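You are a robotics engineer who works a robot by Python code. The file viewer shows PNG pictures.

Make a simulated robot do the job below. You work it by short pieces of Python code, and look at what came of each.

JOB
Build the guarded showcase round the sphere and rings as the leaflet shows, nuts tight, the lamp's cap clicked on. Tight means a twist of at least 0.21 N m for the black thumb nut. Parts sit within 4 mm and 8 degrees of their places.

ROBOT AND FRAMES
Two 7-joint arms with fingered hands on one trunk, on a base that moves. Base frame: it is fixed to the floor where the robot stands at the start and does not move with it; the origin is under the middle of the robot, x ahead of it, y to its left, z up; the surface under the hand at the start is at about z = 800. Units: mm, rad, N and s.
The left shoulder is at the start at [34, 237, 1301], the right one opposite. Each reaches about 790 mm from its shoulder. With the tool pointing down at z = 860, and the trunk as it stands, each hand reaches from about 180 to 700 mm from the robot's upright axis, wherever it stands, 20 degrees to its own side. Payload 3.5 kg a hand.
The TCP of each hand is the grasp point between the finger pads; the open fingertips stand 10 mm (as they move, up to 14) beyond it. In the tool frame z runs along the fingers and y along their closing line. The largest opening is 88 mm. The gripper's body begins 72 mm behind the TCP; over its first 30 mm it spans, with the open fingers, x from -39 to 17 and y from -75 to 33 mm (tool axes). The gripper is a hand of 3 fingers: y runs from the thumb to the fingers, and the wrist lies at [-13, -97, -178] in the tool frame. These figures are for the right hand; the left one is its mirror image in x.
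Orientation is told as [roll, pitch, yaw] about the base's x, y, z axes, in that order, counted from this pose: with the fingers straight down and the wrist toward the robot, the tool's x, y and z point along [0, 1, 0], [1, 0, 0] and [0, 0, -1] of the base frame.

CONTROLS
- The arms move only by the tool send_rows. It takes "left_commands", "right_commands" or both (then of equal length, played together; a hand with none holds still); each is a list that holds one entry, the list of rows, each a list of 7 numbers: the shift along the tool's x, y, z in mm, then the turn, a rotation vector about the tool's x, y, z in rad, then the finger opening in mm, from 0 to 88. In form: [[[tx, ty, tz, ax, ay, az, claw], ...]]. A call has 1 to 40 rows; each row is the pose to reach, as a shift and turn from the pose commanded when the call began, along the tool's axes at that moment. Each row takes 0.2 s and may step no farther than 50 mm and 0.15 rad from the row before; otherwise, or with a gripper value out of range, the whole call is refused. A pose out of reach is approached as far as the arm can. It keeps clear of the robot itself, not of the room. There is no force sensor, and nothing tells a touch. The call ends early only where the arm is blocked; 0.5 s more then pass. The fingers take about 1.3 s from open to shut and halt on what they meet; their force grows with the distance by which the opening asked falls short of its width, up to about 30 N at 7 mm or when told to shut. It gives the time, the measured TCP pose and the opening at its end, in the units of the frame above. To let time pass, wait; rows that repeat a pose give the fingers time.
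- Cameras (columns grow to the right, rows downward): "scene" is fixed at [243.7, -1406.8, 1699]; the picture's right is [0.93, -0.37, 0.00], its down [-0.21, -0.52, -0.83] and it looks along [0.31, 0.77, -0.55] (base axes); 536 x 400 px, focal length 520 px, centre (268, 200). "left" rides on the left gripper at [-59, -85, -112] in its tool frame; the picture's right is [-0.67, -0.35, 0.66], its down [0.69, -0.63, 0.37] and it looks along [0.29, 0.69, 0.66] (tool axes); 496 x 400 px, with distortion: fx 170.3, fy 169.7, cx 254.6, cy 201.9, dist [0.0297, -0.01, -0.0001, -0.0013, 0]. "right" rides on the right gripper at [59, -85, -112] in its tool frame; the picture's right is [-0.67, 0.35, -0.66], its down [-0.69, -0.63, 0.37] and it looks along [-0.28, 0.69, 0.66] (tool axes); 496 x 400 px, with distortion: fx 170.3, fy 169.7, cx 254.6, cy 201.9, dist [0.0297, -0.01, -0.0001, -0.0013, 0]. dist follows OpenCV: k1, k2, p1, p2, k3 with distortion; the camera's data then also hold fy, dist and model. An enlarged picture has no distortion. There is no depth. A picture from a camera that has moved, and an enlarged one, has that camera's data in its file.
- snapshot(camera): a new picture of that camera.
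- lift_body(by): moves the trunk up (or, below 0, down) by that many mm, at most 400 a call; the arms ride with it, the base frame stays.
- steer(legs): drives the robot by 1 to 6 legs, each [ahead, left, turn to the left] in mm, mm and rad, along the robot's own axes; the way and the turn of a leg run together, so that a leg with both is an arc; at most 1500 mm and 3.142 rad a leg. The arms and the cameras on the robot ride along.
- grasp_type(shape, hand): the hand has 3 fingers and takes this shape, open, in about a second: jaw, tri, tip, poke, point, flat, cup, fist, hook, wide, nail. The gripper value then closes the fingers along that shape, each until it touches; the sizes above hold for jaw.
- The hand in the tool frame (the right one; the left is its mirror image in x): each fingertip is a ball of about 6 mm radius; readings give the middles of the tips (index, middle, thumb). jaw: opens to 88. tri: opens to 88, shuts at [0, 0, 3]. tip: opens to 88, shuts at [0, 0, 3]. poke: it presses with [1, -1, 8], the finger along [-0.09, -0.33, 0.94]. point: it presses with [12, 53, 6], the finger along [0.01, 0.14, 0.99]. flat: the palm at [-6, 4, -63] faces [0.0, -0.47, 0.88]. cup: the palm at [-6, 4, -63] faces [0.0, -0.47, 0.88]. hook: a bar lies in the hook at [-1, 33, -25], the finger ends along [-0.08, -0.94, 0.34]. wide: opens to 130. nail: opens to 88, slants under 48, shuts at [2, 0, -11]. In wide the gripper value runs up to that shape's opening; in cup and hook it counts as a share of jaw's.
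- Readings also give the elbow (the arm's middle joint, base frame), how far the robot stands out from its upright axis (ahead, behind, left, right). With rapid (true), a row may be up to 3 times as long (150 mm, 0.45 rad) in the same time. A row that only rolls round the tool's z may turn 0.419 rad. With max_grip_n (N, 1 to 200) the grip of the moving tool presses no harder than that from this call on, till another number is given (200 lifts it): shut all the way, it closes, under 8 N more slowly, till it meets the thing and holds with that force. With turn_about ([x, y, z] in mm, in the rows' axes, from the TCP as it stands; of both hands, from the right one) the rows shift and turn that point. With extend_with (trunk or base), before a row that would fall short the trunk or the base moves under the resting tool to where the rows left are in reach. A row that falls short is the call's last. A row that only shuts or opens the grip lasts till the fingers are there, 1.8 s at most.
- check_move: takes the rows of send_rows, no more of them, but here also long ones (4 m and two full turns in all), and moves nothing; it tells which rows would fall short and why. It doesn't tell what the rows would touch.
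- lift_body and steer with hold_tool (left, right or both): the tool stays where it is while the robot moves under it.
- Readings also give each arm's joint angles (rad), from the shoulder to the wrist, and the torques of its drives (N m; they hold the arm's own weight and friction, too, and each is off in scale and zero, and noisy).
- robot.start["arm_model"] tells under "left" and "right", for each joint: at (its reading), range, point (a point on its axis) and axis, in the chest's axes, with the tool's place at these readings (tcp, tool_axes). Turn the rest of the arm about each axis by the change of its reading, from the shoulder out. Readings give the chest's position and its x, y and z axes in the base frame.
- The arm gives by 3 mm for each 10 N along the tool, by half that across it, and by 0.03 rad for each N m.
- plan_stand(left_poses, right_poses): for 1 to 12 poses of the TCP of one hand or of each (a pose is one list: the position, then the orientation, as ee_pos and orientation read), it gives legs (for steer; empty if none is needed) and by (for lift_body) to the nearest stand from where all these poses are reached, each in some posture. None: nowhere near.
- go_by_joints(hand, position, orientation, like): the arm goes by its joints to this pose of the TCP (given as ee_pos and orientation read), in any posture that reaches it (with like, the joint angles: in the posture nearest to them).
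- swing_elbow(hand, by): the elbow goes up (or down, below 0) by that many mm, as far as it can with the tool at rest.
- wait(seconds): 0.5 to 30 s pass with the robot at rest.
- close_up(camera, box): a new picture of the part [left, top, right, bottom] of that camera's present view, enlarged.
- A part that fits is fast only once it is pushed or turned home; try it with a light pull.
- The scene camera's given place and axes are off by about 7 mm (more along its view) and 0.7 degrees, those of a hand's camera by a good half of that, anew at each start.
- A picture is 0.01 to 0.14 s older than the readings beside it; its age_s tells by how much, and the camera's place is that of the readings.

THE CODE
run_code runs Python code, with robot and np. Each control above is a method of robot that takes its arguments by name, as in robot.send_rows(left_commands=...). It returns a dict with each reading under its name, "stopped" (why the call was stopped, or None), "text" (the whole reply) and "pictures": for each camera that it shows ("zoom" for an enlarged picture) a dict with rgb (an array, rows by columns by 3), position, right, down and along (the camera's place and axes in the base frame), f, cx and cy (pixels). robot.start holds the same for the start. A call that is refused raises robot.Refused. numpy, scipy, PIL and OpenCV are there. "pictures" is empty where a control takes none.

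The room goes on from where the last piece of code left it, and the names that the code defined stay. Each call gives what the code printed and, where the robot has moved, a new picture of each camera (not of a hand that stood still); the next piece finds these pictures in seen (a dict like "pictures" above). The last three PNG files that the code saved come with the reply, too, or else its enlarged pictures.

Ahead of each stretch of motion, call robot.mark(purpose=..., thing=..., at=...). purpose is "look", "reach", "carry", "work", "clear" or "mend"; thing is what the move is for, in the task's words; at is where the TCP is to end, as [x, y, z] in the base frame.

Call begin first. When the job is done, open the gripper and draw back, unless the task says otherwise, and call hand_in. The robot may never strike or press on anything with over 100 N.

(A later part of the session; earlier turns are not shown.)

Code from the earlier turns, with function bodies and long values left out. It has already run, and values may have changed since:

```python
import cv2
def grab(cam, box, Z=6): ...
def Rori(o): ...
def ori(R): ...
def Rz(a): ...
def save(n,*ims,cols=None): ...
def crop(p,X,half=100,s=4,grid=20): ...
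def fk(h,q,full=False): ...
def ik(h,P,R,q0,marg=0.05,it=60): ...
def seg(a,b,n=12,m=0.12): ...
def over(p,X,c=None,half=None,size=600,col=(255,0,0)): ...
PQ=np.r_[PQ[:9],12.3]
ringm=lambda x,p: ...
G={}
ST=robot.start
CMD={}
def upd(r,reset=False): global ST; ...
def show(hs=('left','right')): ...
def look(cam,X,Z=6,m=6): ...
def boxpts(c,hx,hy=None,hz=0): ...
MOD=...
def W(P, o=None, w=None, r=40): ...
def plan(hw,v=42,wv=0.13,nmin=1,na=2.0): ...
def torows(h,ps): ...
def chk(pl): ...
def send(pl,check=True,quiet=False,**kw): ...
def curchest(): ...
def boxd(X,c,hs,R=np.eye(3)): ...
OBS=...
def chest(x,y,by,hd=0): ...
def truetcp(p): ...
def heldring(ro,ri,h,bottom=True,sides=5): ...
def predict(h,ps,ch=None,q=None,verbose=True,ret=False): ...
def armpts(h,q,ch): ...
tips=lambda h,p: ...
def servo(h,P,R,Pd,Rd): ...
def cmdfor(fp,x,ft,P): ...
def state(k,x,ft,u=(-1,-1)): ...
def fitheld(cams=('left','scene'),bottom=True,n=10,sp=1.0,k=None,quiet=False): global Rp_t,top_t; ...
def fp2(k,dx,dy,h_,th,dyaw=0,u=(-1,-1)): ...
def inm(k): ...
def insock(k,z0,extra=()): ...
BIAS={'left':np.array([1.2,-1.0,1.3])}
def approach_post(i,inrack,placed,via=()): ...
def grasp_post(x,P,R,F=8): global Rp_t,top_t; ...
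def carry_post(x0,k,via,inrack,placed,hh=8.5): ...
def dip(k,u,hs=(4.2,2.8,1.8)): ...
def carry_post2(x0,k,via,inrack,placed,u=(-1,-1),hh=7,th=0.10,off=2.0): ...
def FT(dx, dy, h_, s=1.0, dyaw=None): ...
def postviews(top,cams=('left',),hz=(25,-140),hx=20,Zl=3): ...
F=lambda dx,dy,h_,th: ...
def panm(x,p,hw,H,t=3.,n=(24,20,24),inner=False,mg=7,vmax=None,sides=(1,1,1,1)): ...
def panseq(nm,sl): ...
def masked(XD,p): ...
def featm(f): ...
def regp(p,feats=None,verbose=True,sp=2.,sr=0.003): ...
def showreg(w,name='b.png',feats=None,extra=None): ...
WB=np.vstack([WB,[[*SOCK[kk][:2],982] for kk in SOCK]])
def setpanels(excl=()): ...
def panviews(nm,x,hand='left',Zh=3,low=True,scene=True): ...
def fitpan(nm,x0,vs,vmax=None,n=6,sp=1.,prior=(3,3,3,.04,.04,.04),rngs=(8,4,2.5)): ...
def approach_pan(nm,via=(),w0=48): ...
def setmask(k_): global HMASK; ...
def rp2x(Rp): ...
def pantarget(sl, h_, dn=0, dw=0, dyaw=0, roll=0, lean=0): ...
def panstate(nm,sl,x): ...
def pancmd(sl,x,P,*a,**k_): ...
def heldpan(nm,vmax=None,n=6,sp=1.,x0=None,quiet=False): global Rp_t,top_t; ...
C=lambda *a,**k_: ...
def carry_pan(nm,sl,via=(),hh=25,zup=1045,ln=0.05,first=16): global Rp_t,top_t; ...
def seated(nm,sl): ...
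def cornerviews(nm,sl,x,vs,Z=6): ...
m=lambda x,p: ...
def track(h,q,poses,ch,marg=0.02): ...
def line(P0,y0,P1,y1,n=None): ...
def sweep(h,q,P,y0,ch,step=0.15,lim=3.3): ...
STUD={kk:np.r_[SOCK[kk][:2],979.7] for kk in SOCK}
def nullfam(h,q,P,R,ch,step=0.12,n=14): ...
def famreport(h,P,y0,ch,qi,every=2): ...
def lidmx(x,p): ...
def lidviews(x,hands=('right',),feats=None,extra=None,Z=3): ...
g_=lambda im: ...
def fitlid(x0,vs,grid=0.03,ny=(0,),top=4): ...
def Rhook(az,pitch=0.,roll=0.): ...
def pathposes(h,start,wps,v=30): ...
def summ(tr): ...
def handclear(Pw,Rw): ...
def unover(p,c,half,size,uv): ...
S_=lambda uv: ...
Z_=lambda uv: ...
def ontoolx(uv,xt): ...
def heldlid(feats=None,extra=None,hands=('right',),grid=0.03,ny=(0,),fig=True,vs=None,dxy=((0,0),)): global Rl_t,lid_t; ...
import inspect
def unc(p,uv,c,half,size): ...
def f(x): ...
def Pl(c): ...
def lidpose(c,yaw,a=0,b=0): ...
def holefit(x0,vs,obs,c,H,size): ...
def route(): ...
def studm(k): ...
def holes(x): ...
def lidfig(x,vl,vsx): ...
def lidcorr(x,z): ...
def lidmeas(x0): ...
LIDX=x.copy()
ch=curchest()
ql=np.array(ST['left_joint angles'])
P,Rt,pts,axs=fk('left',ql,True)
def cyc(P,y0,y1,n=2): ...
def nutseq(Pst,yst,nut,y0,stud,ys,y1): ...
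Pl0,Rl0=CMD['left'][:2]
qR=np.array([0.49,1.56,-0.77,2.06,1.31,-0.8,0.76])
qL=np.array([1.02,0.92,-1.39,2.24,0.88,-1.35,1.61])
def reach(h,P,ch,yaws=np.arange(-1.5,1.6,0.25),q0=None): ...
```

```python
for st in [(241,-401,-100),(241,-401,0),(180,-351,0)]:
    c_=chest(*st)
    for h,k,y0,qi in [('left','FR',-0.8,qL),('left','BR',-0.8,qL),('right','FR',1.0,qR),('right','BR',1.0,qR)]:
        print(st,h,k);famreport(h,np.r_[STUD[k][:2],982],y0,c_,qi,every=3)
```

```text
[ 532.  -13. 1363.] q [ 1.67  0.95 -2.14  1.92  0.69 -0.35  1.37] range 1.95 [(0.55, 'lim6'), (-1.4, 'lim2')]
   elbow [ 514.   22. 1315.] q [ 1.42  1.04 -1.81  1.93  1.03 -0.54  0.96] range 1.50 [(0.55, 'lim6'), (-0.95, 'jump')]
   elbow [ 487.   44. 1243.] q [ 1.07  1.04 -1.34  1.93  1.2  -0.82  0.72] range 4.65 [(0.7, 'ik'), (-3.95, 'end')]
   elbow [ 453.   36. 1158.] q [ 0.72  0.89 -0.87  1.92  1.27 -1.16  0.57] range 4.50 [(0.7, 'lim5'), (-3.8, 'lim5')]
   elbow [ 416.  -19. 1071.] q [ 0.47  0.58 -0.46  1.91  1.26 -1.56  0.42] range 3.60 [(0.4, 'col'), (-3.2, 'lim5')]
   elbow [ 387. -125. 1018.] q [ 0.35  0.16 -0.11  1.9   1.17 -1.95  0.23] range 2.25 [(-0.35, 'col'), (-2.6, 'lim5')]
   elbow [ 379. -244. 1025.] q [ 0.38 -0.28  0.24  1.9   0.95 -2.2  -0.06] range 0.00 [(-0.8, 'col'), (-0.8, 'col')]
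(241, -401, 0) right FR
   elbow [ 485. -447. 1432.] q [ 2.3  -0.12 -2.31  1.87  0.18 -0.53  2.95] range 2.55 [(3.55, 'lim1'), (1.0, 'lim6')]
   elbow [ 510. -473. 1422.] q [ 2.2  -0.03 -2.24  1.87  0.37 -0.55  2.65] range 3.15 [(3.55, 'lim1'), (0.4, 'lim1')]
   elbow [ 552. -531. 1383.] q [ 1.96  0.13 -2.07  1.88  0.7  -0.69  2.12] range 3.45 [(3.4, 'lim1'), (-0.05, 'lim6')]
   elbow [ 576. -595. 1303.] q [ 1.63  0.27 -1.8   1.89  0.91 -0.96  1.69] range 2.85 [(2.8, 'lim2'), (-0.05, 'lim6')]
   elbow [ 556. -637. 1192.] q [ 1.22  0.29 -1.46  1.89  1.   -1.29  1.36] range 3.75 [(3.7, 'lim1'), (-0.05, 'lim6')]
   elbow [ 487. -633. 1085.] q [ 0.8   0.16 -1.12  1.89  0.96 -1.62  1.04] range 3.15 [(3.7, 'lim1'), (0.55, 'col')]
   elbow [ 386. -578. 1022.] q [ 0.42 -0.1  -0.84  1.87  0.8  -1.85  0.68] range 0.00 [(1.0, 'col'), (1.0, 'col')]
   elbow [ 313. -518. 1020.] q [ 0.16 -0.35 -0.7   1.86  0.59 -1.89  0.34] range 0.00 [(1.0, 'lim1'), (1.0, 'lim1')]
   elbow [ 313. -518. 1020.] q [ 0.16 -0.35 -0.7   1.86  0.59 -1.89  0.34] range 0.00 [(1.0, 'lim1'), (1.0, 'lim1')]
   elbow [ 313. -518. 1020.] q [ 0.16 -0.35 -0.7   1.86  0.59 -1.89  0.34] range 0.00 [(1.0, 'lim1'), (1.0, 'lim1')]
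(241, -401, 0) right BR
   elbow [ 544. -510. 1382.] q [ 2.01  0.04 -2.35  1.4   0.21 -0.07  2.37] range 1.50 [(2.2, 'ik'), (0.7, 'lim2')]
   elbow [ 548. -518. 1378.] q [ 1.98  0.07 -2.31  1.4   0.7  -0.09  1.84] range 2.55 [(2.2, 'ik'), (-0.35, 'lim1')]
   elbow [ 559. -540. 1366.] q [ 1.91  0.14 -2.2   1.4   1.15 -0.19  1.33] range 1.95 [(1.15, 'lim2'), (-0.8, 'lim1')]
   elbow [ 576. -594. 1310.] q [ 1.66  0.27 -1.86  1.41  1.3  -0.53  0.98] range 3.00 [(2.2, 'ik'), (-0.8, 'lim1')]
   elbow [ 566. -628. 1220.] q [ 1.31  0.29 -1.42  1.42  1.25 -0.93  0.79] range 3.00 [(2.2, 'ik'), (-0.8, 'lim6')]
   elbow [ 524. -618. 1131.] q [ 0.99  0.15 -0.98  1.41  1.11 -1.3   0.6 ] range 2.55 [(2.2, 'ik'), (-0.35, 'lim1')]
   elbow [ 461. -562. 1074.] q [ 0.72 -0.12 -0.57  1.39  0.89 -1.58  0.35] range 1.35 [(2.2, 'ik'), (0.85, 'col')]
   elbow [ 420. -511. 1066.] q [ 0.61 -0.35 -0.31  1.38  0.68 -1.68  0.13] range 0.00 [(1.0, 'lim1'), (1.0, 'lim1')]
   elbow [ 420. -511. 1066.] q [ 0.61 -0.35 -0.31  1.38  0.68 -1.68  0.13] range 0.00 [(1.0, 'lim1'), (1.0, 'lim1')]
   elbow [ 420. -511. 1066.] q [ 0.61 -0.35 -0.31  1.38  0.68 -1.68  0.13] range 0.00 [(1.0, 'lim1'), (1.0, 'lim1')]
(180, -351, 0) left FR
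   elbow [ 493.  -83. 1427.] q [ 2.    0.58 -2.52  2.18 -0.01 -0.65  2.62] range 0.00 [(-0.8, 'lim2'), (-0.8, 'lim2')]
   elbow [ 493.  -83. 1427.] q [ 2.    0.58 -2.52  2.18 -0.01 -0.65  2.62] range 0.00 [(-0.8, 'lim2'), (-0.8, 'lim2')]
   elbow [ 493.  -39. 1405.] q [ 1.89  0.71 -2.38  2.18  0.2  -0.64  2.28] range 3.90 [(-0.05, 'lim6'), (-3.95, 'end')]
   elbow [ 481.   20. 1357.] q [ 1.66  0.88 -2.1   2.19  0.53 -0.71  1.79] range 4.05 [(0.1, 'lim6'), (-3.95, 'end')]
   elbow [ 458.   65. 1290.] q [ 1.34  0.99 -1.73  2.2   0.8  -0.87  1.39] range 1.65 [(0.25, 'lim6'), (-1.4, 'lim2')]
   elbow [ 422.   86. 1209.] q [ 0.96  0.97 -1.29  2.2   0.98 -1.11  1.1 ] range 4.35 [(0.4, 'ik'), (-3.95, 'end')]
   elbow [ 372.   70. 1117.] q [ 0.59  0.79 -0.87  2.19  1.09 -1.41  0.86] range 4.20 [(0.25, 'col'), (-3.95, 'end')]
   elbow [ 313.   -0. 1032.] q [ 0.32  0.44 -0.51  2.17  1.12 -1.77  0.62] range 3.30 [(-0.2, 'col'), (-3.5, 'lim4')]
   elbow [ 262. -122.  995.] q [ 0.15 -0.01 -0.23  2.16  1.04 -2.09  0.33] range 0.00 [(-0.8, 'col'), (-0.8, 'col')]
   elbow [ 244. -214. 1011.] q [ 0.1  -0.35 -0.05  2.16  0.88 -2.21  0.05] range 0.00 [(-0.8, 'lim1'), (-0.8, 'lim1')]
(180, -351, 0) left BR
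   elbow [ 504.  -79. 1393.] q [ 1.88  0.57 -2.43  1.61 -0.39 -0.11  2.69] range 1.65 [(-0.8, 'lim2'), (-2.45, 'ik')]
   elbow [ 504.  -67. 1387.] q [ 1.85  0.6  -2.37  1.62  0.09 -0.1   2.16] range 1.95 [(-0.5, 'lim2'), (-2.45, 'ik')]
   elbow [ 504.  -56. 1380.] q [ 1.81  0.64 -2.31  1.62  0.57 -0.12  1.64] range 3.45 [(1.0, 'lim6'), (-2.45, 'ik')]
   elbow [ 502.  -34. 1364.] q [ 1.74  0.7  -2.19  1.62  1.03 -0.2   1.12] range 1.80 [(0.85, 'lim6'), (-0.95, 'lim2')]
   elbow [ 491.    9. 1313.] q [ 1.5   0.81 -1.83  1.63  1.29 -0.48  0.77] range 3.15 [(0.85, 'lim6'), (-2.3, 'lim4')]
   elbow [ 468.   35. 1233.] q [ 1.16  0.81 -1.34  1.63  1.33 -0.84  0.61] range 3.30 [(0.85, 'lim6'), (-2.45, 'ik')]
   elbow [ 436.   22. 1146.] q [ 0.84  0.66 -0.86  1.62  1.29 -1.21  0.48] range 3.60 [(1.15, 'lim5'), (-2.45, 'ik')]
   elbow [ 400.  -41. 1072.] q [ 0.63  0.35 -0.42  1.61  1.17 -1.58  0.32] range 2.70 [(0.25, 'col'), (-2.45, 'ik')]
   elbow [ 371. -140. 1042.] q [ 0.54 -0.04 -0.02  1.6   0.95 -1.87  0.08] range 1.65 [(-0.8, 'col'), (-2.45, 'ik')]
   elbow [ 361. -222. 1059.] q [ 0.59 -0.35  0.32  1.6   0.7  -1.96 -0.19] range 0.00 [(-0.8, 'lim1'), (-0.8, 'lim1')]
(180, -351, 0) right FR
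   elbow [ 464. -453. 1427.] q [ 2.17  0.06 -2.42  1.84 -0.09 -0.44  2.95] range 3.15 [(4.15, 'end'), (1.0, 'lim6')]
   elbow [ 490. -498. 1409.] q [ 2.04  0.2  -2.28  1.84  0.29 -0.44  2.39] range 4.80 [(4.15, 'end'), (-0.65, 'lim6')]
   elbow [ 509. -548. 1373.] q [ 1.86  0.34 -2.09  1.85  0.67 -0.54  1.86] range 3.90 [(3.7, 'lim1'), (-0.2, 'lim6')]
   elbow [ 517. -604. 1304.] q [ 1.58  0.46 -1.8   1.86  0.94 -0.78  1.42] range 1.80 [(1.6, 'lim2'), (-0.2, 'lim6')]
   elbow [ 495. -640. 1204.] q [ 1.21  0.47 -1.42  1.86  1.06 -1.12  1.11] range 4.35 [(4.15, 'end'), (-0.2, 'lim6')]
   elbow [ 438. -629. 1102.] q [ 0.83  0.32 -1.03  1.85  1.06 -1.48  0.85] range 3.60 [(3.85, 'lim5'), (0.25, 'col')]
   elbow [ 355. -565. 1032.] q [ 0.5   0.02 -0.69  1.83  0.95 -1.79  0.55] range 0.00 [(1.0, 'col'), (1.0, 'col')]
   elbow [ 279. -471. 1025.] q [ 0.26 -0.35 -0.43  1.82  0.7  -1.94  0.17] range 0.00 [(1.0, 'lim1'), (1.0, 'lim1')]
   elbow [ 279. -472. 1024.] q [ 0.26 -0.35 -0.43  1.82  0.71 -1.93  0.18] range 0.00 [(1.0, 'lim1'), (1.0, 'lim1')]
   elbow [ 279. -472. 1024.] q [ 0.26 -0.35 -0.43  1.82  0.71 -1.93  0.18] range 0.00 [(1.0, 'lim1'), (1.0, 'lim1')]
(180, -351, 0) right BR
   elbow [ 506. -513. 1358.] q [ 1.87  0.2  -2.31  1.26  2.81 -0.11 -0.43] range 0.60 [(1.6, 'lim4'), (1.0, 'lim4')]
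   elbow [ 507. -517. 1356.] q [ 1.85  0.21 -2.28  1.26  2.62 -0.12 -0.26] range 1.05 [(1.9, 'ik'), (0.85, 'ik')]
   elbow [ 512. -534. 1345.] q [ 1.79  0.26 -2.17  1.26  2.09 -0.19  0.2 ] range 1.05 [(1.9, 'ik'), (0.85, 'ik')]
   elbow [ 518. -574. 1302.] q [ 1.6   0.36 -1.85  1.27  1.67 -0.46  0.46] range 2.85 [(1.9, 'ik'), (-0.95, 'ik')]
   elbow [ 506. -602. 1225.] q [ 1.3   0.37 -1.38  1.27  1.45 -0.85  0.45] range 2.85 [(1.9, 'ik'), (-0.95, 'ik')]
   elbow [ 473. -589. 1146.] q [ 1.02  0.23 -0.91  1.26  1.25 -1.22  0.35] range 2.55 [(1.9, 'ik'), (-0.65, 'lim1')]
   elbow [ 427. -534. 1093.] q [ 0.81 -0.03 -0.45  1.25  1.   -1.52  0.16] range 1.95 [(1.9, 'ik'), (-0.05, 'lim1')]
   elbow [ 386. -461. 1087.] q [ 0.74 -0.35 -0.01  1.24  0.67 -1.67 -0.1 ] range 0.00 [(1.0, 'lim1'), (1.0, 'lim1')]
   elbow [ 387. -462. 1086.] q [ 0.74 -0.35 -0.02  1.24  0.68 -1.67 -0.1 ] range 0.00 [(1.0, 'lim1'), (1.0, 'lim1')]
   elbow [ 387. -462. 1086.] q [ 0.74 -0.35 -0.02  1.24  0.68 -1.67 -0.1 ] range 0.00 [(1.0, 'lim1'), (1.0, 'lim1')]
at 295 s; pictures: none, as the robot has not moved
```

```python
ch=curchest();q=np.array(ST['right_joint angles']);P0,R0=CMD['right'][:2]
wpsR=[W(P0+R0@[0,-4,-7]+[0,0,6],R0,70,5),W(P0+R0@[0,-5,-9]+[0,0,78],R0,88,20),W([620,-330,1100],Rhook(0.15,0.02),88,80),W([600,-520,1070],Rhook(0.45,0.02),88)]
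pl=plan({'right':wpsR},v=38,wv=0.12);qe=predict('right',pl['right'])
for P_,R_,w in pl['right']: print(P_.round(1),round(w))
cs=np.array([243.7,-1406.8,1699])
def block(h,q,ch,T):
    X,rr,e=armpts(h,q,ch);d=(T-cs)/np.linalg.norm(T-cs);Y=X-cs;s=Y@d;return (np.linalg.norm(Y-s[:,None]*d,axis=1)-rr)[s<np.linalg.norm(T-cs)].min()
c,Rc=ch
for Pt,yw in [([600,-520,1030],-0.2),([640,-480,1010],-0.2),([650,-520,980],-0.3)]:
    q1,ok=ik('right',Rc.T@(np.array(Pt)-c),Rc.T@Rori([0,0,yw]),qR);print(Pt,ok)
    for qq in nullfam('right',q1,np.array(Pt,float),Rori([0,0,yw]),ch)[8:24:2]:
        t=track('right',qq,[(np.array(Pt,float),Rori([0,0,yw]))]*2,ch)
        path=[qe+(qq-qe)*s for s in np.linspace(0,1,15)];tp=np.array([c+Rc@fk('right',a,True)[0] for a in path])
        dm=min(min((boxd(armpts('right',a,ch)[0],*o)-armpts('right',a,ch)[1]).min() for o in OBS.values()) for a in path)
        print('  ',t[-1][6].round(),qq,summ(t),'view FL %.0f BL %.0f'%(block('right',qq,ch,STUD['FL']),block('right',qq,ch,STUD['BL'])),'path obs %.0f'%dm,tp.min(0).round(),tp.max(0).round())
```

```text
right end elbow [ 256.02 -689.09 1281.54] q [ 0.38  1.58 -1.22  1.82  1.08  0.97  1.3 ] bad [] column 30 
   near: {'postFL': (41, 0, 'W'), 'case': (24, 0, 'W'), 'lid': (15, 0, 'W'), 'pole': (5, 0, 'palm')}
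[ 653.3 -134.7 1023.3] 35
[ 650.8 -134.7 1025.3] 47
[ 648.1 -134.6 1027.9] 61
[ 645.9 -134.5 1041. ] 73
[ 644.8 -134.6 1076.9] 82
[ 641.7 -153.7 1101. ] 88
[ 637.3 -189.4 1100.8] 88
[ 632.9 -225.1 1100.6] 88
[ 628.5 -260.8 1100.4] 88
[ 624.2 -296.5 1099.2] 88
[ 620.1 -332.2 1096.8] 88
[ 616.1 -367.7 1093.2] 88
[ 612.3 -403.2 1088.4] 88
[ 608.6 -438.5 1082.9] 88
[ 604.9 -473.8 1077.3] 88
[ 601.4 -506.5 1072.1] 88
[ 600. -520. 1070.] 88
[600, -520, 1030] True
   [ 317. -668. 1363.] [ 1.35  1.62 -1.79  2.16  0.93 -0.93  1.77] ok 1 lim 0.35 obs 214 col 272 chest 267 jump 0.00 view FL -33 BL -9 path obs 203 [ 587. -520.  999.] [ 602. -446. 1070.]
   [ 306. -675. 1341.] [ 1.05  1.63 -1.44  2.17  0.99 -1.    1.69] ok 1 lim 0.35 obs 214 col 272 chest 267 jump 0.00 view FL -39 BL -9 path obs 203 [ 590. -520. 1001.] [ 602. -452. 1070.]
   [ 295. -680. 1315.] [ 0.75  1.6  -1.08  2.16  1.05 -1.09  1.62] ok 1 lim 0.35 obs 214 col 272 chest 267 jump 0.00 view FL -40 BL -9 path obs 203 [ 593. -520. 1002.] [ 603. -455. 1070.]
   [ 283. -683. 1280.] [ 0.48  1.51 -0.73  2.15  1.1  -1.2   1.54] ok 1 lim 0.37 obs 214 col 272 chest 267 jump 0.00 view FL -33 BL -9 path obs 203 [ 597. -520. 1002.] [ 605. -453. 1070.]
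   [ 268. -679. 1226.] [ 0.26  1.35 -0.41  2.13  1.14 -1.37  1.43] ok 1 lim 0.38 obs 214 col 272 chest 264 jump 0.00 view FL -20 BL -9 path obs 203 [ 600. -520. 1000.] [ 608. -441. 1070.]
   [ 258. -654. 1154.] [ 0.15  1.08 -0.15  2.13  1.16 -1.61  1.29] ok 1 lim 0.39 obs 214 col 234 chest 256 jump 0.00 view FL -15 BL -9 path obs 180 [ 600. -520. 1001.] [ 615. -414. 1070.]
   [ 259. -601. 1083.] [ 0.13  0.77  0.05  2.13  1.14 -1.87  1.14] ok 1 lim 0.39 obs 214 col 186 chest 236 jump 0.00 view FL -11 BL -9 path obs 153 [ 600. -520. 1012.] [ 633. -379. 1070.]
   [ 275. -527. 1033.] [ 0.17  0.45  0.24  2.13  1.07 -2.08  0.95] ok 1 lim 0.38 obs 214 col 135 chest 212 jump 0.00 view FL -10 BL -9 path obs 137 [ 600. -520. 1030.] [ 659. -344. 1070.]
[640, -480, 1010] True
   [ 375. -642. 1349.] [ 1.41  1.41 -1.84  2.04  0.93 -0.98  1.89] ok 1 lim 0.47 obs 172 col 264 chest 272 jump 0.00 view FL -17 BL -34 path obs 172 [ 600. -520.  977.] [ 640. -422. 1070.]
   [ 360. -655. 1315.] [ 1.13  1.42 -1.49  2.04  0.99 -1.09  1.78] ok 1 lim 0.47 obs 172 col 264 chest 271 jump 0.00 view FL -40 BL -34 path obs 172 [ 600. -520.  980.] [ 640. -431. 1070.]
   [ 344. -661. 1277.] [ 0.85  1.38 -1.14  2.04  1.04 -1.21  1.68] ok 1 lim 0.48 obs 172 col 264 chest 270 jump 0.00 view FL -33 BL -34 path obs 172 [ 600. -520.  981.] [ 640. -435. 1070.]
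   [ 328. -660. 1229.] [ 0.6   1.28 -0.79  2.03  1.07 -1.36  1.56] ok 1 lim 0.49 obs 172 col 262 chest 266 jump 0.00 view FL -16 BL -34 path obs 172 [ 600. -520.  981.] [ 640. -430. 1070.]
   [ 313. -644. 1168.] [ 0.4   1.09 -0.48  2.02  1.08 -1.55  1.43] ok 1 lim 0.50 obs 172 col 235 chest 257 jump 0.00 view FL -3 BL -34 path obs 168 [ 600. -520.  981.] [ 640. -414. 1070.]
   [ 301. -603. 1101.] [ 0.29  0.83 -0.21  2.01  1.04 -1.75  1.26] ok 1 lim 0.50 obs 172 col 193 chest 240 jump 0.00 view FL 4 BL -34 path obs 146 [ 600. -520.  988.] [ 648. -386. 1070.]
   [ 300. -537. 1047.] [ 0.26  0.52  0.01  2.01  0.95 -1.93  1.06] ok 1 lim 0.51 obs 172 col 144 chest 218 jump 0.00 view FL 7 BL -34 path obs 127 [ 600. -520. 1008.] [ 670. -352. 1070.]
   [ 310. -459. 1019.] [ 0.29  0.22  0.22  2.01  0.81 -2.04  0.81] ok 1 lim 0.50 obs 172 col 84 chest 197 jump 0.00 view FL 3 BL -34 path obs 122 [ 600. -520. 1010.] [ 701. -322. 1070.]
[650, -520, 980] True
   [ 375. -644. 1334.] [ 1.32  1.39 -1.84  1.91  0.88 -0.92  1.92] ok 1 lim 0.60 obs 174 col 276 chest 291 jump 0.00 view FL -34 BL -9 path obs 174 [ 600. -520.  952.] [ 650. -445. 1070.]
   [ 357. -656. 1301.] [ 1.05  1.4  -1.49  1.92  0.94 -1.02  1.8 ] ok 1 lim 0.60 obs 174 col 276 chest 290 jump 0.00 view FL -31 BL -3 path obs 174 [ 600. -520.  957.] [ 650. -455. 1070.]
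   [ 339. -662. 1264.] [ 0.78  1.37 -1.13  1.91  0.98 -1.14  1.68] ok 1 lim 0.60 obs 174 col 276 chest 288 jump 0.00 view FL -9 BL -2 path obs 174 [ 600. -520.  959.] [ 650. -458. 1070.]
   [ 321. -661. 1218.] [ 0.54  1.26 -0.78  1.9   1.   -1.28  1.55] ok 1 lim 0.61 obs 174 col 261 chest 283 jump 0.00 view FL 12 BL -2 path obs 174 [ 600. -520.  961.] [ 650. -453. 1070.]
   [ 303. -644. 1159.] [ 0.35  1.08 -0.46  1.89  1.   -1.45  1.4 ] ok 1 lim 0.62 obs 174 col 232 chest 272 jump 0.00 view FL 27 BL -2 path obs 170 [ 600. -520.  964.] [ 651. -437. 1070.]
   [ 291. -603. 1096.] [ 0.25  0.81 -0.19  1.88  0.95 -1.63  1.21] ok 1 lim 0.63 obs 174 col 191 chest 255 jump 0.00 view FL 34 BL -2 path obs 160 [ 600. -520.  974.] [ 665. -409. 1070.]
   [ 292. -539. 1045.] [ 0.23  0.52  0.05  1.88  0.84 -1.78  0.99] ok 1 lim 0.63 obs 174 col 145 chest 234 jump 0.00 view FL 37 BL -2 path obs 145 [ 600. -520.  980.] [ 691. -377. 1070.]
   [ 305. -465. 1019.] [ 0.27  0.24  0.27  1.89  0.69 -1.86  0.73] ok 1 lim 0.63 obs 174 col 89 chest 214 jump 0.00 view FL 34 BL -2 path obs 139 [ 600. -520.  980.] [ 726. -348. 1070.]
at 295 s; pictures: none, as the robot has not moved
```

```python
for Pt,yw in [([700,-520,980],-0.3),([720,-500,980],-0.3),([700,-560,980],-0.4),([720,-540,990],-0.4),([690,-600,980],-0.5),([720,-460,990],-0.2)]:
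    Pt=np.array(Pt,float);q1,ok=ik('right',Rc.T@(Pt-c),Rc.T@Rori([0,0,yw]),qR);print(Pt,ok,'hand',handclear(Pt,Rori([0,0,yw])))
    for qq in nullfam('right',q1,Pt,Rori([0,0,yw]),ch)[12:22:2]:
        t=track('right',qq,[(Pt,Rori([0,0,yw]))]*2,ch)
        path=[qe+(qq-qe)*s for s in np.linspace(0,1,15)];tp=np.array([c+Rc@fk('right',a,True)[0] for a in path])
        dm=min(min((boxd(armpts('right',a,ch)[0],*o)-armpts('right',a,ch)[1]).min() for o in OBS.values()) for a in path)
        print('  ',t[-1][6].round(),qq,summ(t)[:22],'view FL %.0f BL %.0f'%(block('right',qq,ch,STUD['FL']),block('right',qq,ch,STUD['BL'])),'path obs %.0f'%dm,tp.min(0).round(),tp.max(0).round())
```

```text
[ 700. -520.  980.] True hand 138.66254286256586
   [ 372. -643. 1254.] [ 0.88  1.25 -1.16  1.7   1.05 -1.1   1.56] ok 1 lim 0.81 obs 175  view FL -11 BL -5 path obs 175 [ 600. -520.  959.] [ 700. -467. 1070.]
   [ 355. -640. 1205.] [ 0.65  1.15 -0.81  1.7   1.04 -1.26  1.43] ok 1 lim 0.82 obs 175  view FL 18 BL 7 path obs 175 [ 600. -520.  962.] [ 700. -462. 1070.]
   [ 341. -620. 1149.] [ 0.48  0.97 -0.48  1.69  0.99 -1.43  1.29] ok 1 lim 0.83 obs 175  view FL 38 BL 12 path obs 174 [ 600. -520.  969.] [ 701. -447. 1070.]
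   [ 334. -577. 1093.] [ 0.39  0.72 -0.18  1.68  0.9  -1.6   1.1 ] ok 1 lim 0.83 obs 175  view FL 47 BL 15 path obs 169 [ 600. -520.  980.] [ 716. -421. 1070.]
   [ 337. -515. 1052.] [ 0.38  0.45  0.08  1.68  0.76 -1.72  0.88] ok 1 lim 0.84 obs 175  view FL 48 BL 15 path obs 163 [ 600. -520.  980.] [ 743. -392. 1070.]
[ 720. -500.  980.] True hand 117.38835899950129
   [ 392. -628. 1247.] [ 0.93  1.17 -1.18  1.64  1.06 -1.14  1.56] ok 1 lim 0.88 obs 158  view FL -16 BL -11 path obs 158 [ 600. -520.  956.] [ 720. -460. 1070.]
   [ 376. -623. 1197.] [ 0.71  1.07 -0.83  1.63  1.04 -1.3   1.44] ok 1 lim 0.88 obs 158  view FL 15 BL 1 path obs 158 [ 600. -520.  961.] [ 720. -456. 1070.]
   [ 362. -601. 1141.] [ 0.55  0.89 -0.5   1.62  0.97 -1.47  1.29] ok 1 lim 0.89 obs 158  view FL 36 BL 10 path obs 158 [ 600. -520.  969.] [ 721. -439. 1070.]
   [ 354. -556. 1089.] [ 0.46  0.65 -0.2   1.61  0.85 -1.62  1.1 ] ok 1 lim 0.90 obs 158  view FL 47 BL 11 path obs 157 [ 600. -520.  980.] [ 735. -415. 1070.]
   [ 356. -495. 1053.] [ 0.44  0.39  0.07  1.61  0.69 -1.72  0.87] ok 1 lim 0.79 obs 158  view FL 45 BL 10 path obs 158 [ 600. -520.  980.] [ 761. -388. 1070.]
[ 700. -560.  980.] True hand 147.2147217568885
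   [ 363. -649. 1259.] [ 0.86  1.29 -1.16  1.65  1.07 -1.08  1.57] ok 1 lim 0.86 obs 200  view FL -9 BL 5 path obs 195 [ 600. -560.  959.] [ 700. -485. 1070.]
   [ 347. -647. 1212.] [ 0.64  1.19 -0.8   1.64  1.05 -1.24  1.45] ok 1 lim 0.87 obs 200  view FL 20 BL 16 path obs 199 [ 600. -560.  963.] [ 700. -480. 1070.]
   [ 334. -628. 1157.] [ 0.47  1.01 -0.46  1.63  1.   -1.41  1.31] ok 1 lim 0.88 obs 200  view FL 42 BL 25 path obs 196 [ 600. -560.  971.] [ 704. -465. 1070.]
   [ 329. -588. 1101.] [ 0.38  0.77 -0.16  1.62  0.9  -1.58  1.13] ok 1 lim 0.89 obs 200  view FL 55 BL 29 path obs 188 [ 600. -560.  980.] [ 722. -440. 1070.]
   [ 336. -530. 1059.] [ 0.38  0.5   0.11  1.62  0.75 -1.7   0.92] ok 1 lim 0.89 obs 200  view FL 58 BL 29 path obs 183 [ 600. -560.  980.] [ 751. -412. 1070.]
[ 720. -540.  990.] True hand 130.8672627545915
   [ 382. -637. 1257.] [ 0.93  1.23 -1.17  1.6   1.1  -1.14  1.58] ok 1 lim 0.91 obs 188  view FL -18 BL -11 path obs 188 [ 600. -540.  964.] [ 720. -480. 1070.]
   [ 368. -634. 1209.] [ 0.71  1.13 -0.81  1.6   1.07 -1.3   1.47] ok 1 lim 0.92 obs 188  view FL 12 BL 4 path obs 188 [ 600. -540.  968.] [ 720. -475. 1070.]
   [ 356. -613. 1154.] [ 0.55  0.95 -0.47  1.59  1.   -1.48  1.33] ok 1 lim 0.93 obs 188  view FL 36 BL 14 path obs 187 [ 600. -540.  977.] [ 722. -459. 1070.]
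   [ 352. -572. 1101.] [ 0.46  0.71 -0.17  1.58  0.88 -1.63  1.15] ok 1 lim 0.93 obs 188  view FL 49 BL 20 path obs 183 [ 600. -540.  990.] [ 740. -434. 1070.]
   [ 358. -514. 1063.] [ 0.45  0.45  0.1   1.58  0.71 -1.73  0.93] ok 1 lim 0.86 obs 188  view FL 51 BL 19 path obs 180 [ 600. -540.  990.] [ 767. -406. 1070.]
[ 690. -600.  980.] True hand 164.86184027578577
   [ 349. -658. 1265.] [ 0.83  1.34 -1.14  1.62  1.08 -1.07  1.6 ] ok 1 lim 0.89 obs 228  view FL -5 BL 14 path obs 196 [ 600. -600.  960.] [ 690. -498. 1070.]
   [ 334. -656. 1221.] [ 0.6   1.24 -0.78  1.61  1.06 -1.22  1.49] ok 1 lim 0.90 obs 228  view FL 24 BL 26 path obs 200 [ 600. -600.  964.] [ 690. -494. 1070.]
   [ 322. -640. 1167.] [ 0.43  1.07 -0.44  1.6   1.01 -1.39  1.35] ok 1 lim 0.91 obs 228  view FL 46 BL 37 path obs 203 [ 600. -600.  971.] [ 698. -480. 1070.]
   [ 318. -603. 1111.] [ 0.35  0.83 -0.13  1.6   0.91 -1.56  1.18] ok 1 lim 0.92 obs 228  view FL 61 BL 41 path obs 203 [ 600. -600.  980.] [ 719. -456. 1070.]
   [ 327. -548. 1066.] [ 0.35  0.57  0.14  1.6   0.76 -1.68  0.97] ok 1 lim 0.92 obs 228  view FL 66 BL 42 path obs 199 [ 600. -600.  980.] [ 750. -428. 1070.]
[ 720. -460.  990.] True hand 114.44123297694745
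   [ 403. -620. 1248.] [ 0.97  1.14 -1.19  1.69  1.07 -1.17  1.54] ok 1 lim 0.83 obs 147  view FL -24 BL -27 path obs 147 [ 600. -520.  963.] [ 720. -438. 1070.]
   [ 387. -615. 1195.] [ 0.75  1.03 -0.84  1.68  1.05 -1.34  1.41] ok 1 lim 0.83 obs 146  view FL 7 BL -17 path obs 146 [ 600. -520.  966.] [ 720. -433. 1070.]
   [ 372. -591. 1138.] [ 0.58  0.85 -0.52  1.67  0.99 -1.51  1.26] ok 1 lim 0.84 obs 147  view FL 26 BL -10 path obs 147 [ 600. -520.  973.] [ 720. -418. 1070.]
   [ 363. -544. 1085.] [ 0.48  0.61 -0.23  1.66  0.88 -1.67  1.08] ok 1 lim 0.85 obs 147  view FL 35 BL -9 path obs 146 [ 600. -520.  990.] [ 731. -393. 1070.]
   [ 362. -480. 1051.] [ 0.46  0.34  0.04  1.66  0.72 -1.77  0.85] ok 1 lim 0.74 obs 147  view FL 31 BL -11 path obs 142 [ 600. -520.  990.] [ 755. -366. 1070.]
at 295 s; pictures: none, as the robot has not moved
```

```python
robot.mark(purpose='clear',thing='lid',at=[690,-580,990])
send(pl)
Pt=np.array([690,-580,990.]);r=robot.go_by_joints(hand='right',position=list(Pt),orientation=[0,0,-0.4],like=[0.6,1.22,-0.78,1.62,1.06,-1.23,1.48]);upd(r);CMD['right']=[Pt,Rori([0,0,-0.4]),88.]
r=robot.grasp_type(shape='jaw',hand='right');upd(r);show(('right',));print(r['stopped'])
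x,vl,vsx=lidmeas(LIDX)
```

```text
17 rows
t 299.3 stopped None base [180.5, -151.2, 0.002] chest [160.4, -152.0, 1292.5]
right [598.5, -520.1, 1069.3] [1.55, 0.012, -0.48] w 40.0 | meas-cmd [-1.5 -0.1 -0.7] [-4.26  2.21 -2.55] 
   elbow [251.3, -693.1, 1285.1] q [0.363, 1.595, -1.203, 1.845, 1.087, 0.965, 1.29] 
   tau [5.95, 10.77, 4.47, 0.55, -0.08, 0.38, -0.07] tips [[6.8, 28.3, -13.9], [-8.0, 31.0, -8.9], [41.5, 40.0, -35.3]]
t 302.7 stopped None base [180.5, -151.2, 0.002] chest [159.7, -153.0, 1294.5]
right [690.1, -580.4, 991.1] [-0.001, 0.005, -0.401] w 81.2 | meas-cmd [ 0.1 -0.4  1.1] [ 1.03  4.99 -1.  ] 
   elbow [330.5, -655.8, 1224.1] q [0.597, 1.25, -0.754, 1.672, 1.091, -1.223, 1.419] 
   tau [10.26, 9.68, 6.01, 1.23, -0.24, -0.03, -0.02] tips [[5.2, 48.7, 1.4], [-8.7, 49.2, 2.4], [6.3, -44.9, 2.9]]
None
regp left [-0.25 -0.91 -1.32  0.68  0.55  0.09] inliers 395
scores [186, 186, 186, 185, 185, 184, 183, 183]
fit [ 619.4164 -168.3704  966.0743   -0.021     0.0006    0.0007] inl [(103, 194), (108, 194)] in1px 0.91 med 0.10
{'FL': array([  1.2,   0.6, -19.5]), 'BL': array([  1.2,   0.5, -19.6]), 'BR': array([  1. ,   0.5, -19.7]), 'FR': array([  1. ,   0.6, -19.6])}
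at 303 s; pictures: scene, right, b.png
```

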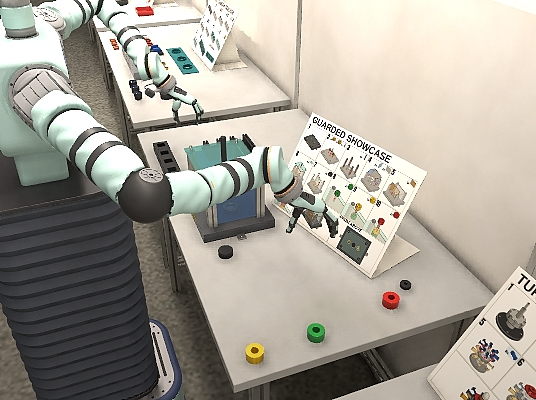

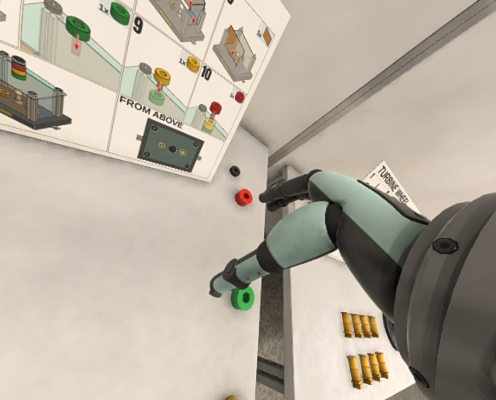

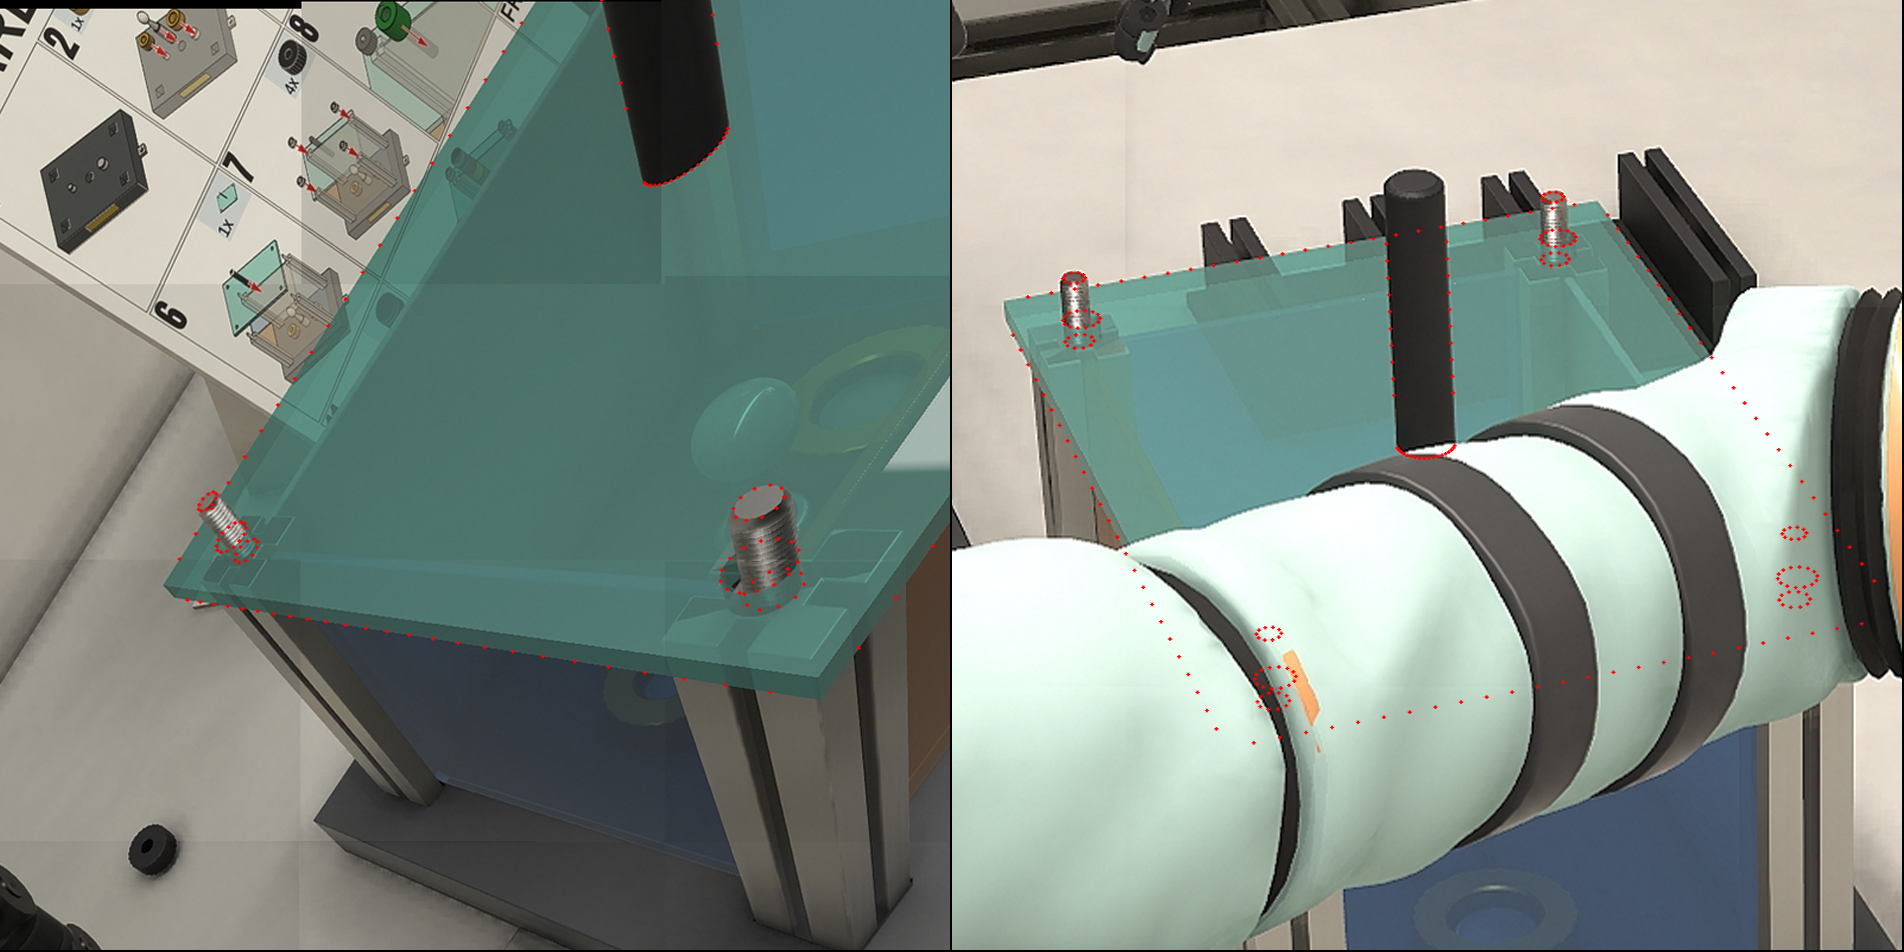

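```python
p=grab('right',[0,0,280,190],Z=6)
im=p['rgb'];print(im.shape);s=min(1,1900/im.shape[1]);save('a.png',cv2.resize(im,None,fx=s,fy=s,interpolation=cv2.INTER_AREA))
w=look('left',np.vstack([boxpts(G['nut1'][:3],30) if False else np.array([G['nut1'][:3]+[a,b,0] for a in(-30,30) for b in(-30,30)]),[G['nut2'][:3]+[30,30,0]]]),Z=6)
save('b.png',crop(w,G['nut1'][:3],90,4,0),crop(w,G['nut2'][:3],90,4,0))
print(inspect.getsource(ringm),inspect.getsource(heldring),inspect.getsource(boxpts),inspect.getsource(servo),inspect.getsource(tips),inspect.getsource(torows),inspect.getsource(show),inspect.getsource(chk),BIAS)
```

```text
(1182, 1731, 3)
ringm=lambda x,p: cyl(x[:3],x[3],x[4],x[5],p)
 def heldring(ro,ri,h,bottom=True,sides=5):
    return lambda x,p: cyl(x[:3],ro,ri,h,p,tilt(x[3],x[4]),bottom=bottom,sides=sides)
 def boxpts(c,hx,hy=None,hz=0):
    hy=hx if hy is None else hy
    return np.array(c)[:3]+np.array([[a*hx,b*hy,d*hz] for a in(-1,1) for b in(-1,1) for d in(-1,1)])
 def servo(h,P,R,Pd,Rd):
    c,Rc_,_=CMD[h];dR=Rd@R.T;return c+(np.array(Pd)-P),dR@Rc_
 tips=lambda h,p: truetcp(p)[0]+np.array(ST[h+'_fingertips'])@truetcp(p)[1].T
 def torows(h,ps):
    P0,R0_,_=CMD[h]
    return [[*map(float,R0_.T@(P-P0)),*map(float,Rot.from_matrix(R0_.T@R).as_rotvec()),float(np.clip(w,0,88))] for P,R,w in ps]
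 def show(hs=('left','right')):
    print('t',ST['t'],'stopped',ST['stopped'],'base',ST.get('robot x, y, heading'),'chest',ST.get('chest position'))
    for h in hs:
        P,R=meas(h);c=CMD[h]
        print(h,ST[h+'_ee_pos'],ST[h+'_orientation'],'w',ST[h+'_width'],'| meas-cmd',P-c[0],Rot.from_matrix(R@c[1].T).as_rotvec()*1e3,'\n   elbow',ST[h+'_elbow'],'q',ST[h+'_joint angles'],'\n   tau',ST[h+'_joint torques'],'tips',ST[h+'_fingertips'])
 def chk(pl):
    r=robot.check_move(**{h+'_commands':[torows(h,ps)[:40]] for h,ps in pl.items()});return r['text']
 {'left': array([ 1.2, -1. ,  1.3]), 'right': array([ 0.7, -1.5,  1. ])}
at 303 s; pictures: a.png, b.png
```

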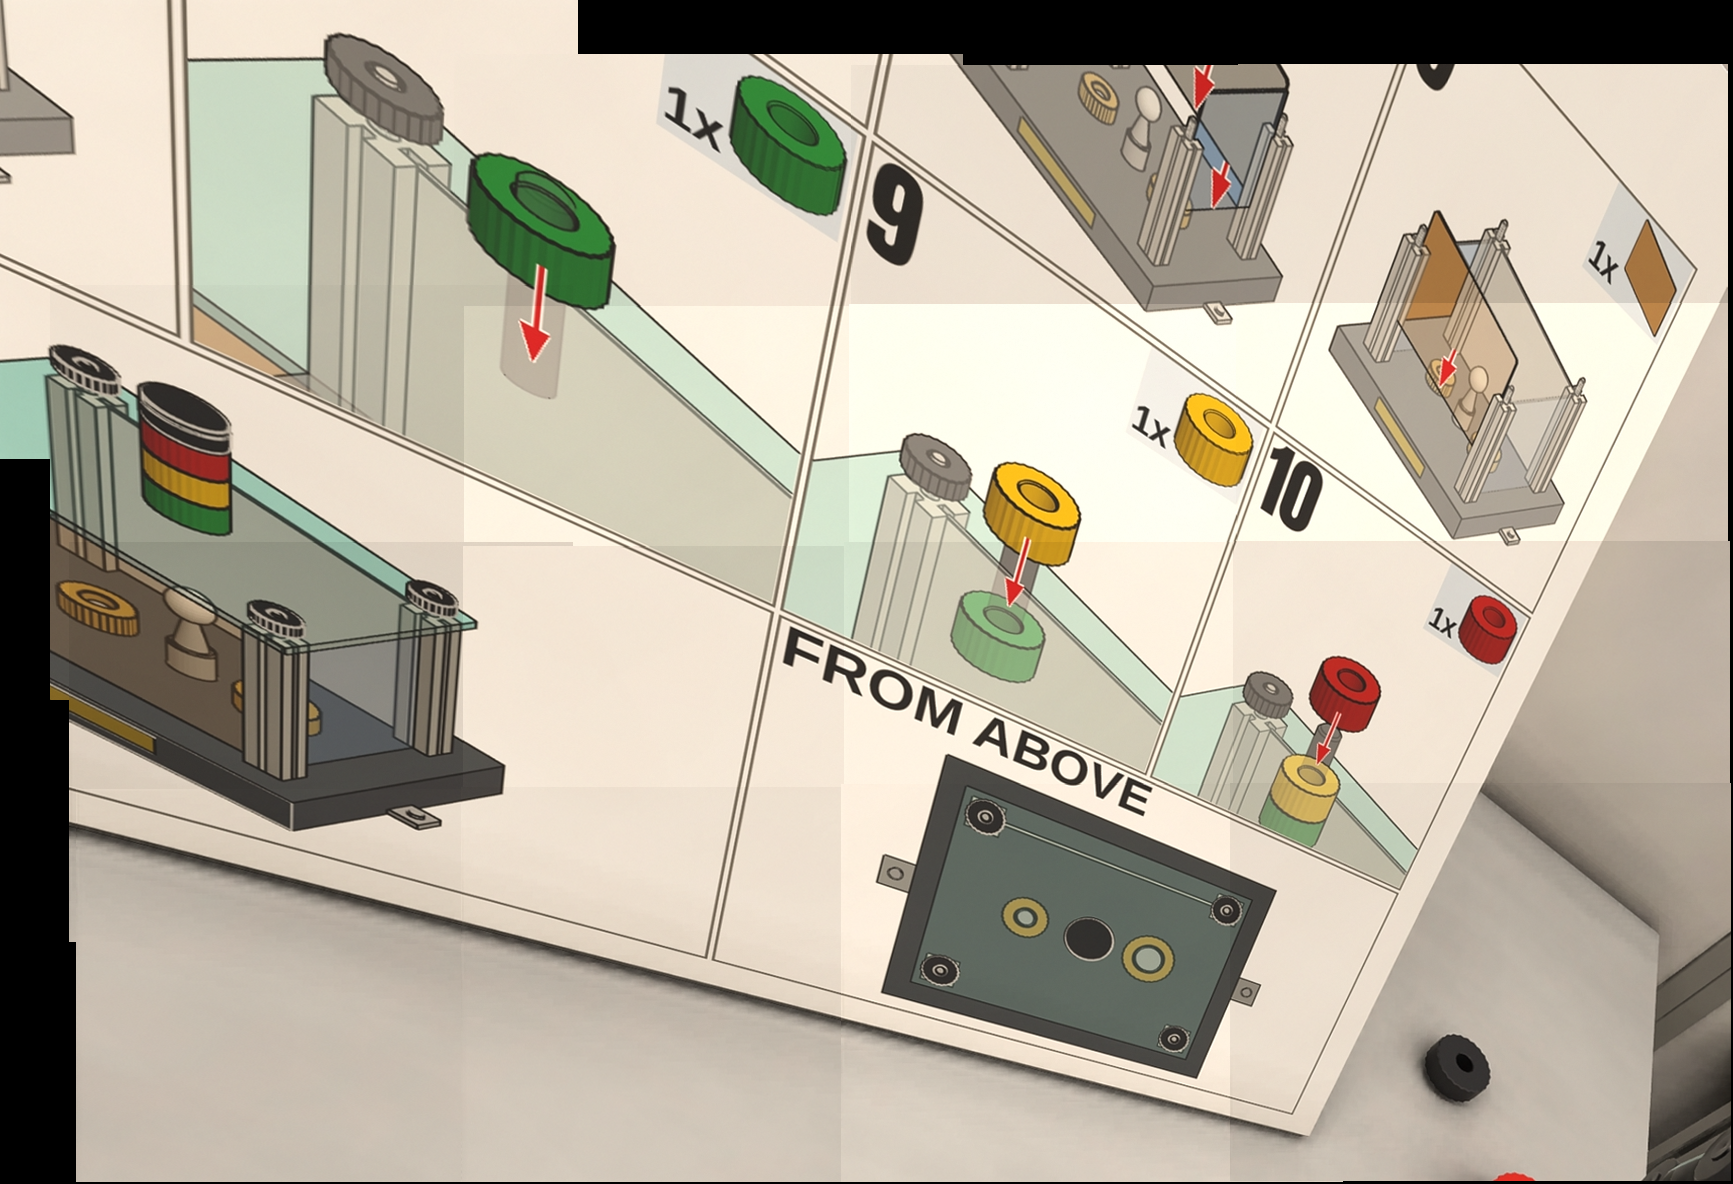

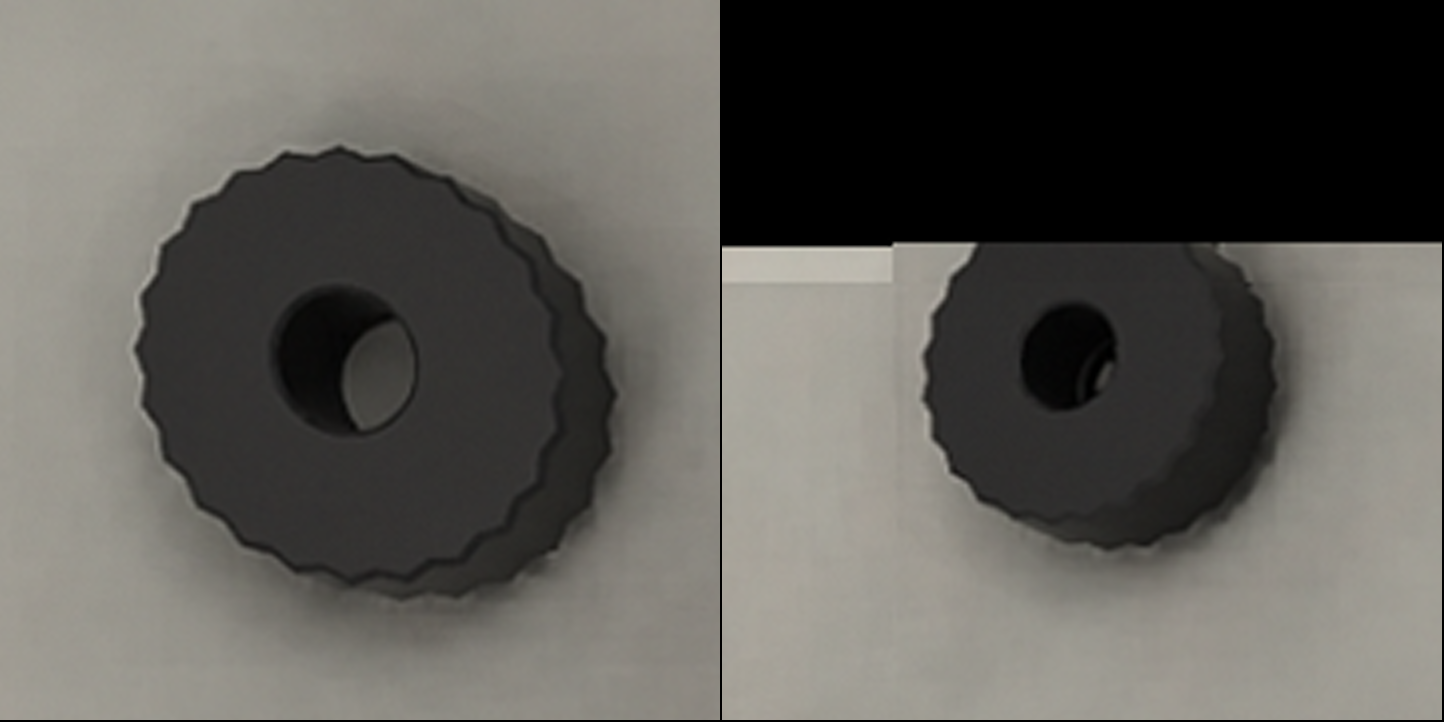

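```python
setmask('open');w=look('left',np.vstack([boxpts([590,70,815],130,110),WB]),Z=4);regp(w,['plate','FL','BL','nut1','nut2','nut3'])
X=np.vstack([seg(np.array([xx,40,832.]),np.array([xx,140,832.]),11,0)[0] for xx in(520,530,540,550)])
save('a.png',over(w,X,c=[560,60,820],half=330,size=900))
```

```text
regp left [-0.28 -0.93 -1.39  0.91  0.37 -0.18] inliers 396
at 303 s; pictures: a.png
```

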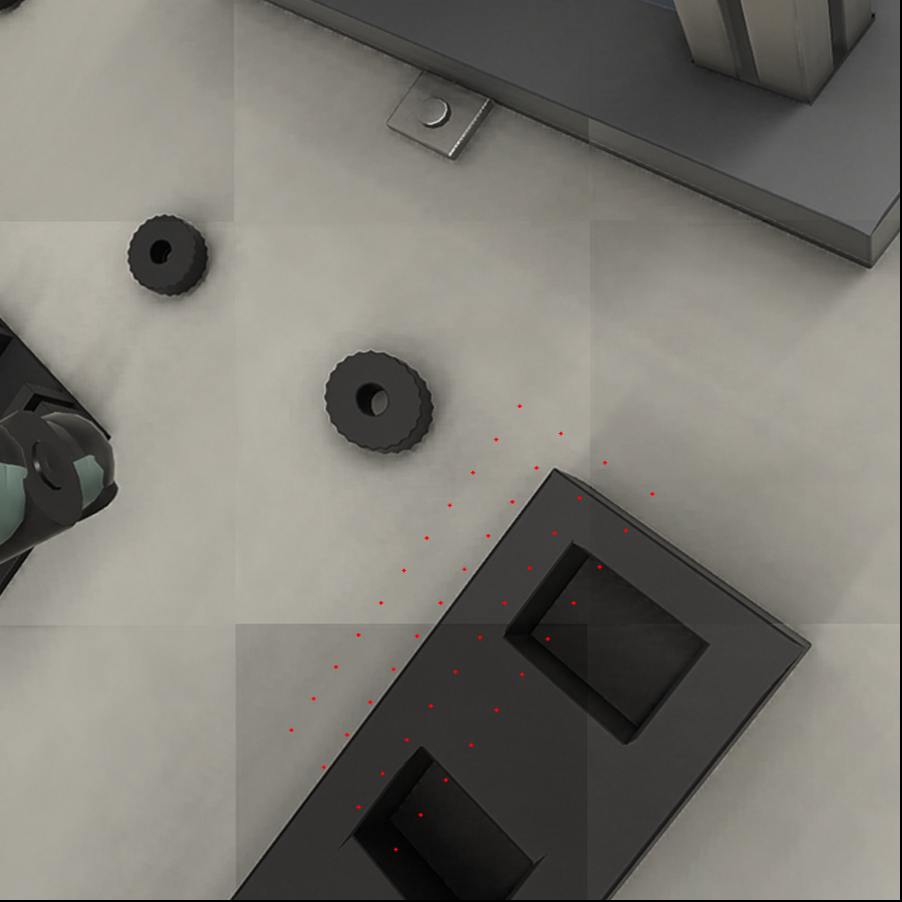

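```python
OBS['prack']=([513,162,816],[24,114,16],np.eye(3))
ch=curchest();c,Rc=ch;ql=np.array(ST['left_joint angles']);Pl0,Rl0=CMD['left'][:2]
NT={'left':np.array([1.5,-1.,0]),'right':np.array([-1.5,-1.,0])}
Rn=Rori([0,0,-0.1]);Pn1=np.r_[G['nut1'][:2],810.8]-Rn@NT['left'];Ppre=Pn1+[0,0,50]
q1=track('left',np.array([0.64,1.245,-0.98,2.245,0.955,-1.19,1.32]),line(Pl0,-0.3,Ppre,-0.1),ch)[-1][0]
for s in np.linspace(0,1,6):
    a=ql+(q1-ql)*s;p_,R_=fk('left',a,True)[:2];X,rr,e=armpts('left',a,ch);print((c+Rc@p_).round(),ori(Rc@R_),e.round(),min((boxd(X,*o)-rr).min() for o in OBS.values()).round())
robot.mark(purpose='reach',thing='thumb nut',at=[float(v) for v in Pn1])
r=robot.go_by_joints(hand='left',position=[float(v) for v in Ppre],orientation=[0,0,-0.1],like=[float(v) for v in q1]);upd(r);CMD['left']=[Ppre.copy(),Rn,44.];show(('left',))
w=look('left',np.vstack([boxpts(G['nut1'],50,50,30),boxpts(G['nut2'],30),boxpts([618,-60,830],110,20,30),G['nut3'][:3]]),Z=4);regp(w,['plate','FL','BL','nut1','nut2','nut3'])
print(truetcp(w)[0],Ppre,ori(truetcp(w)[1]));showreg(w,feats=['plate','FL','BL','nut1','nut2','nut3'],extra=tips('left',w))
```

```text
[575.  70. 993.] [-0.  -0.  -0.3] [ 384.  335. 1319.] 140.0
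[585.  58. 969.] [ 0.01 -0.02 -0.31] [ 390.  331. 1282.] 118.0
[591.  49. 945.] [ 0.01 -0.03 -0.3 ] [ 387.  326. 1242.] 98.0
[595.  45. 919.] [ 0.   -0.04 -0.26] [ 377.  320. 1202.] 82.0
[594.  48. 892.] [-0.   -0.03 -0.19] [ 357.  313. 1163.] 64.0
[586.  61. 861.] [ 0.  -0.  -0.1] [ 330.  305. 1126.] 54.0
t 304.6 stopped None base [180.5, -151.2, 0.002] chest [160.5, -152.4, 1291.5]
left [585.7, 60.8, 861.0] [-0.002, 0.003, -0.101] w 42.7 | meas-cmd [-0.75 -0.05  0.2 ] [-1.69  3.19 -1.  ] 
   elbow [330.2, 307.5, 1126.1] q [0.449, 0.937, -1.03, 1.939, 0.564, -1.18, 1.487] 
   tau [8.91, 4.92, 5.7, 2.91, -0.31, 0.0, 0.11] tips [[-5.1, 27.3, 4.2], [9.0, 27.9, 3.3], [-0.2, -28.9, 1.9]]
regp left [ 1.51  0.02 -0.99  1.87  1.59  0.45] inliers 175
[587.01  61.07 859.96] [586.45  60.85 860.8 ] [-0.   0.  -0.1]
at 305 s; pictures: scene, left, b.png
```

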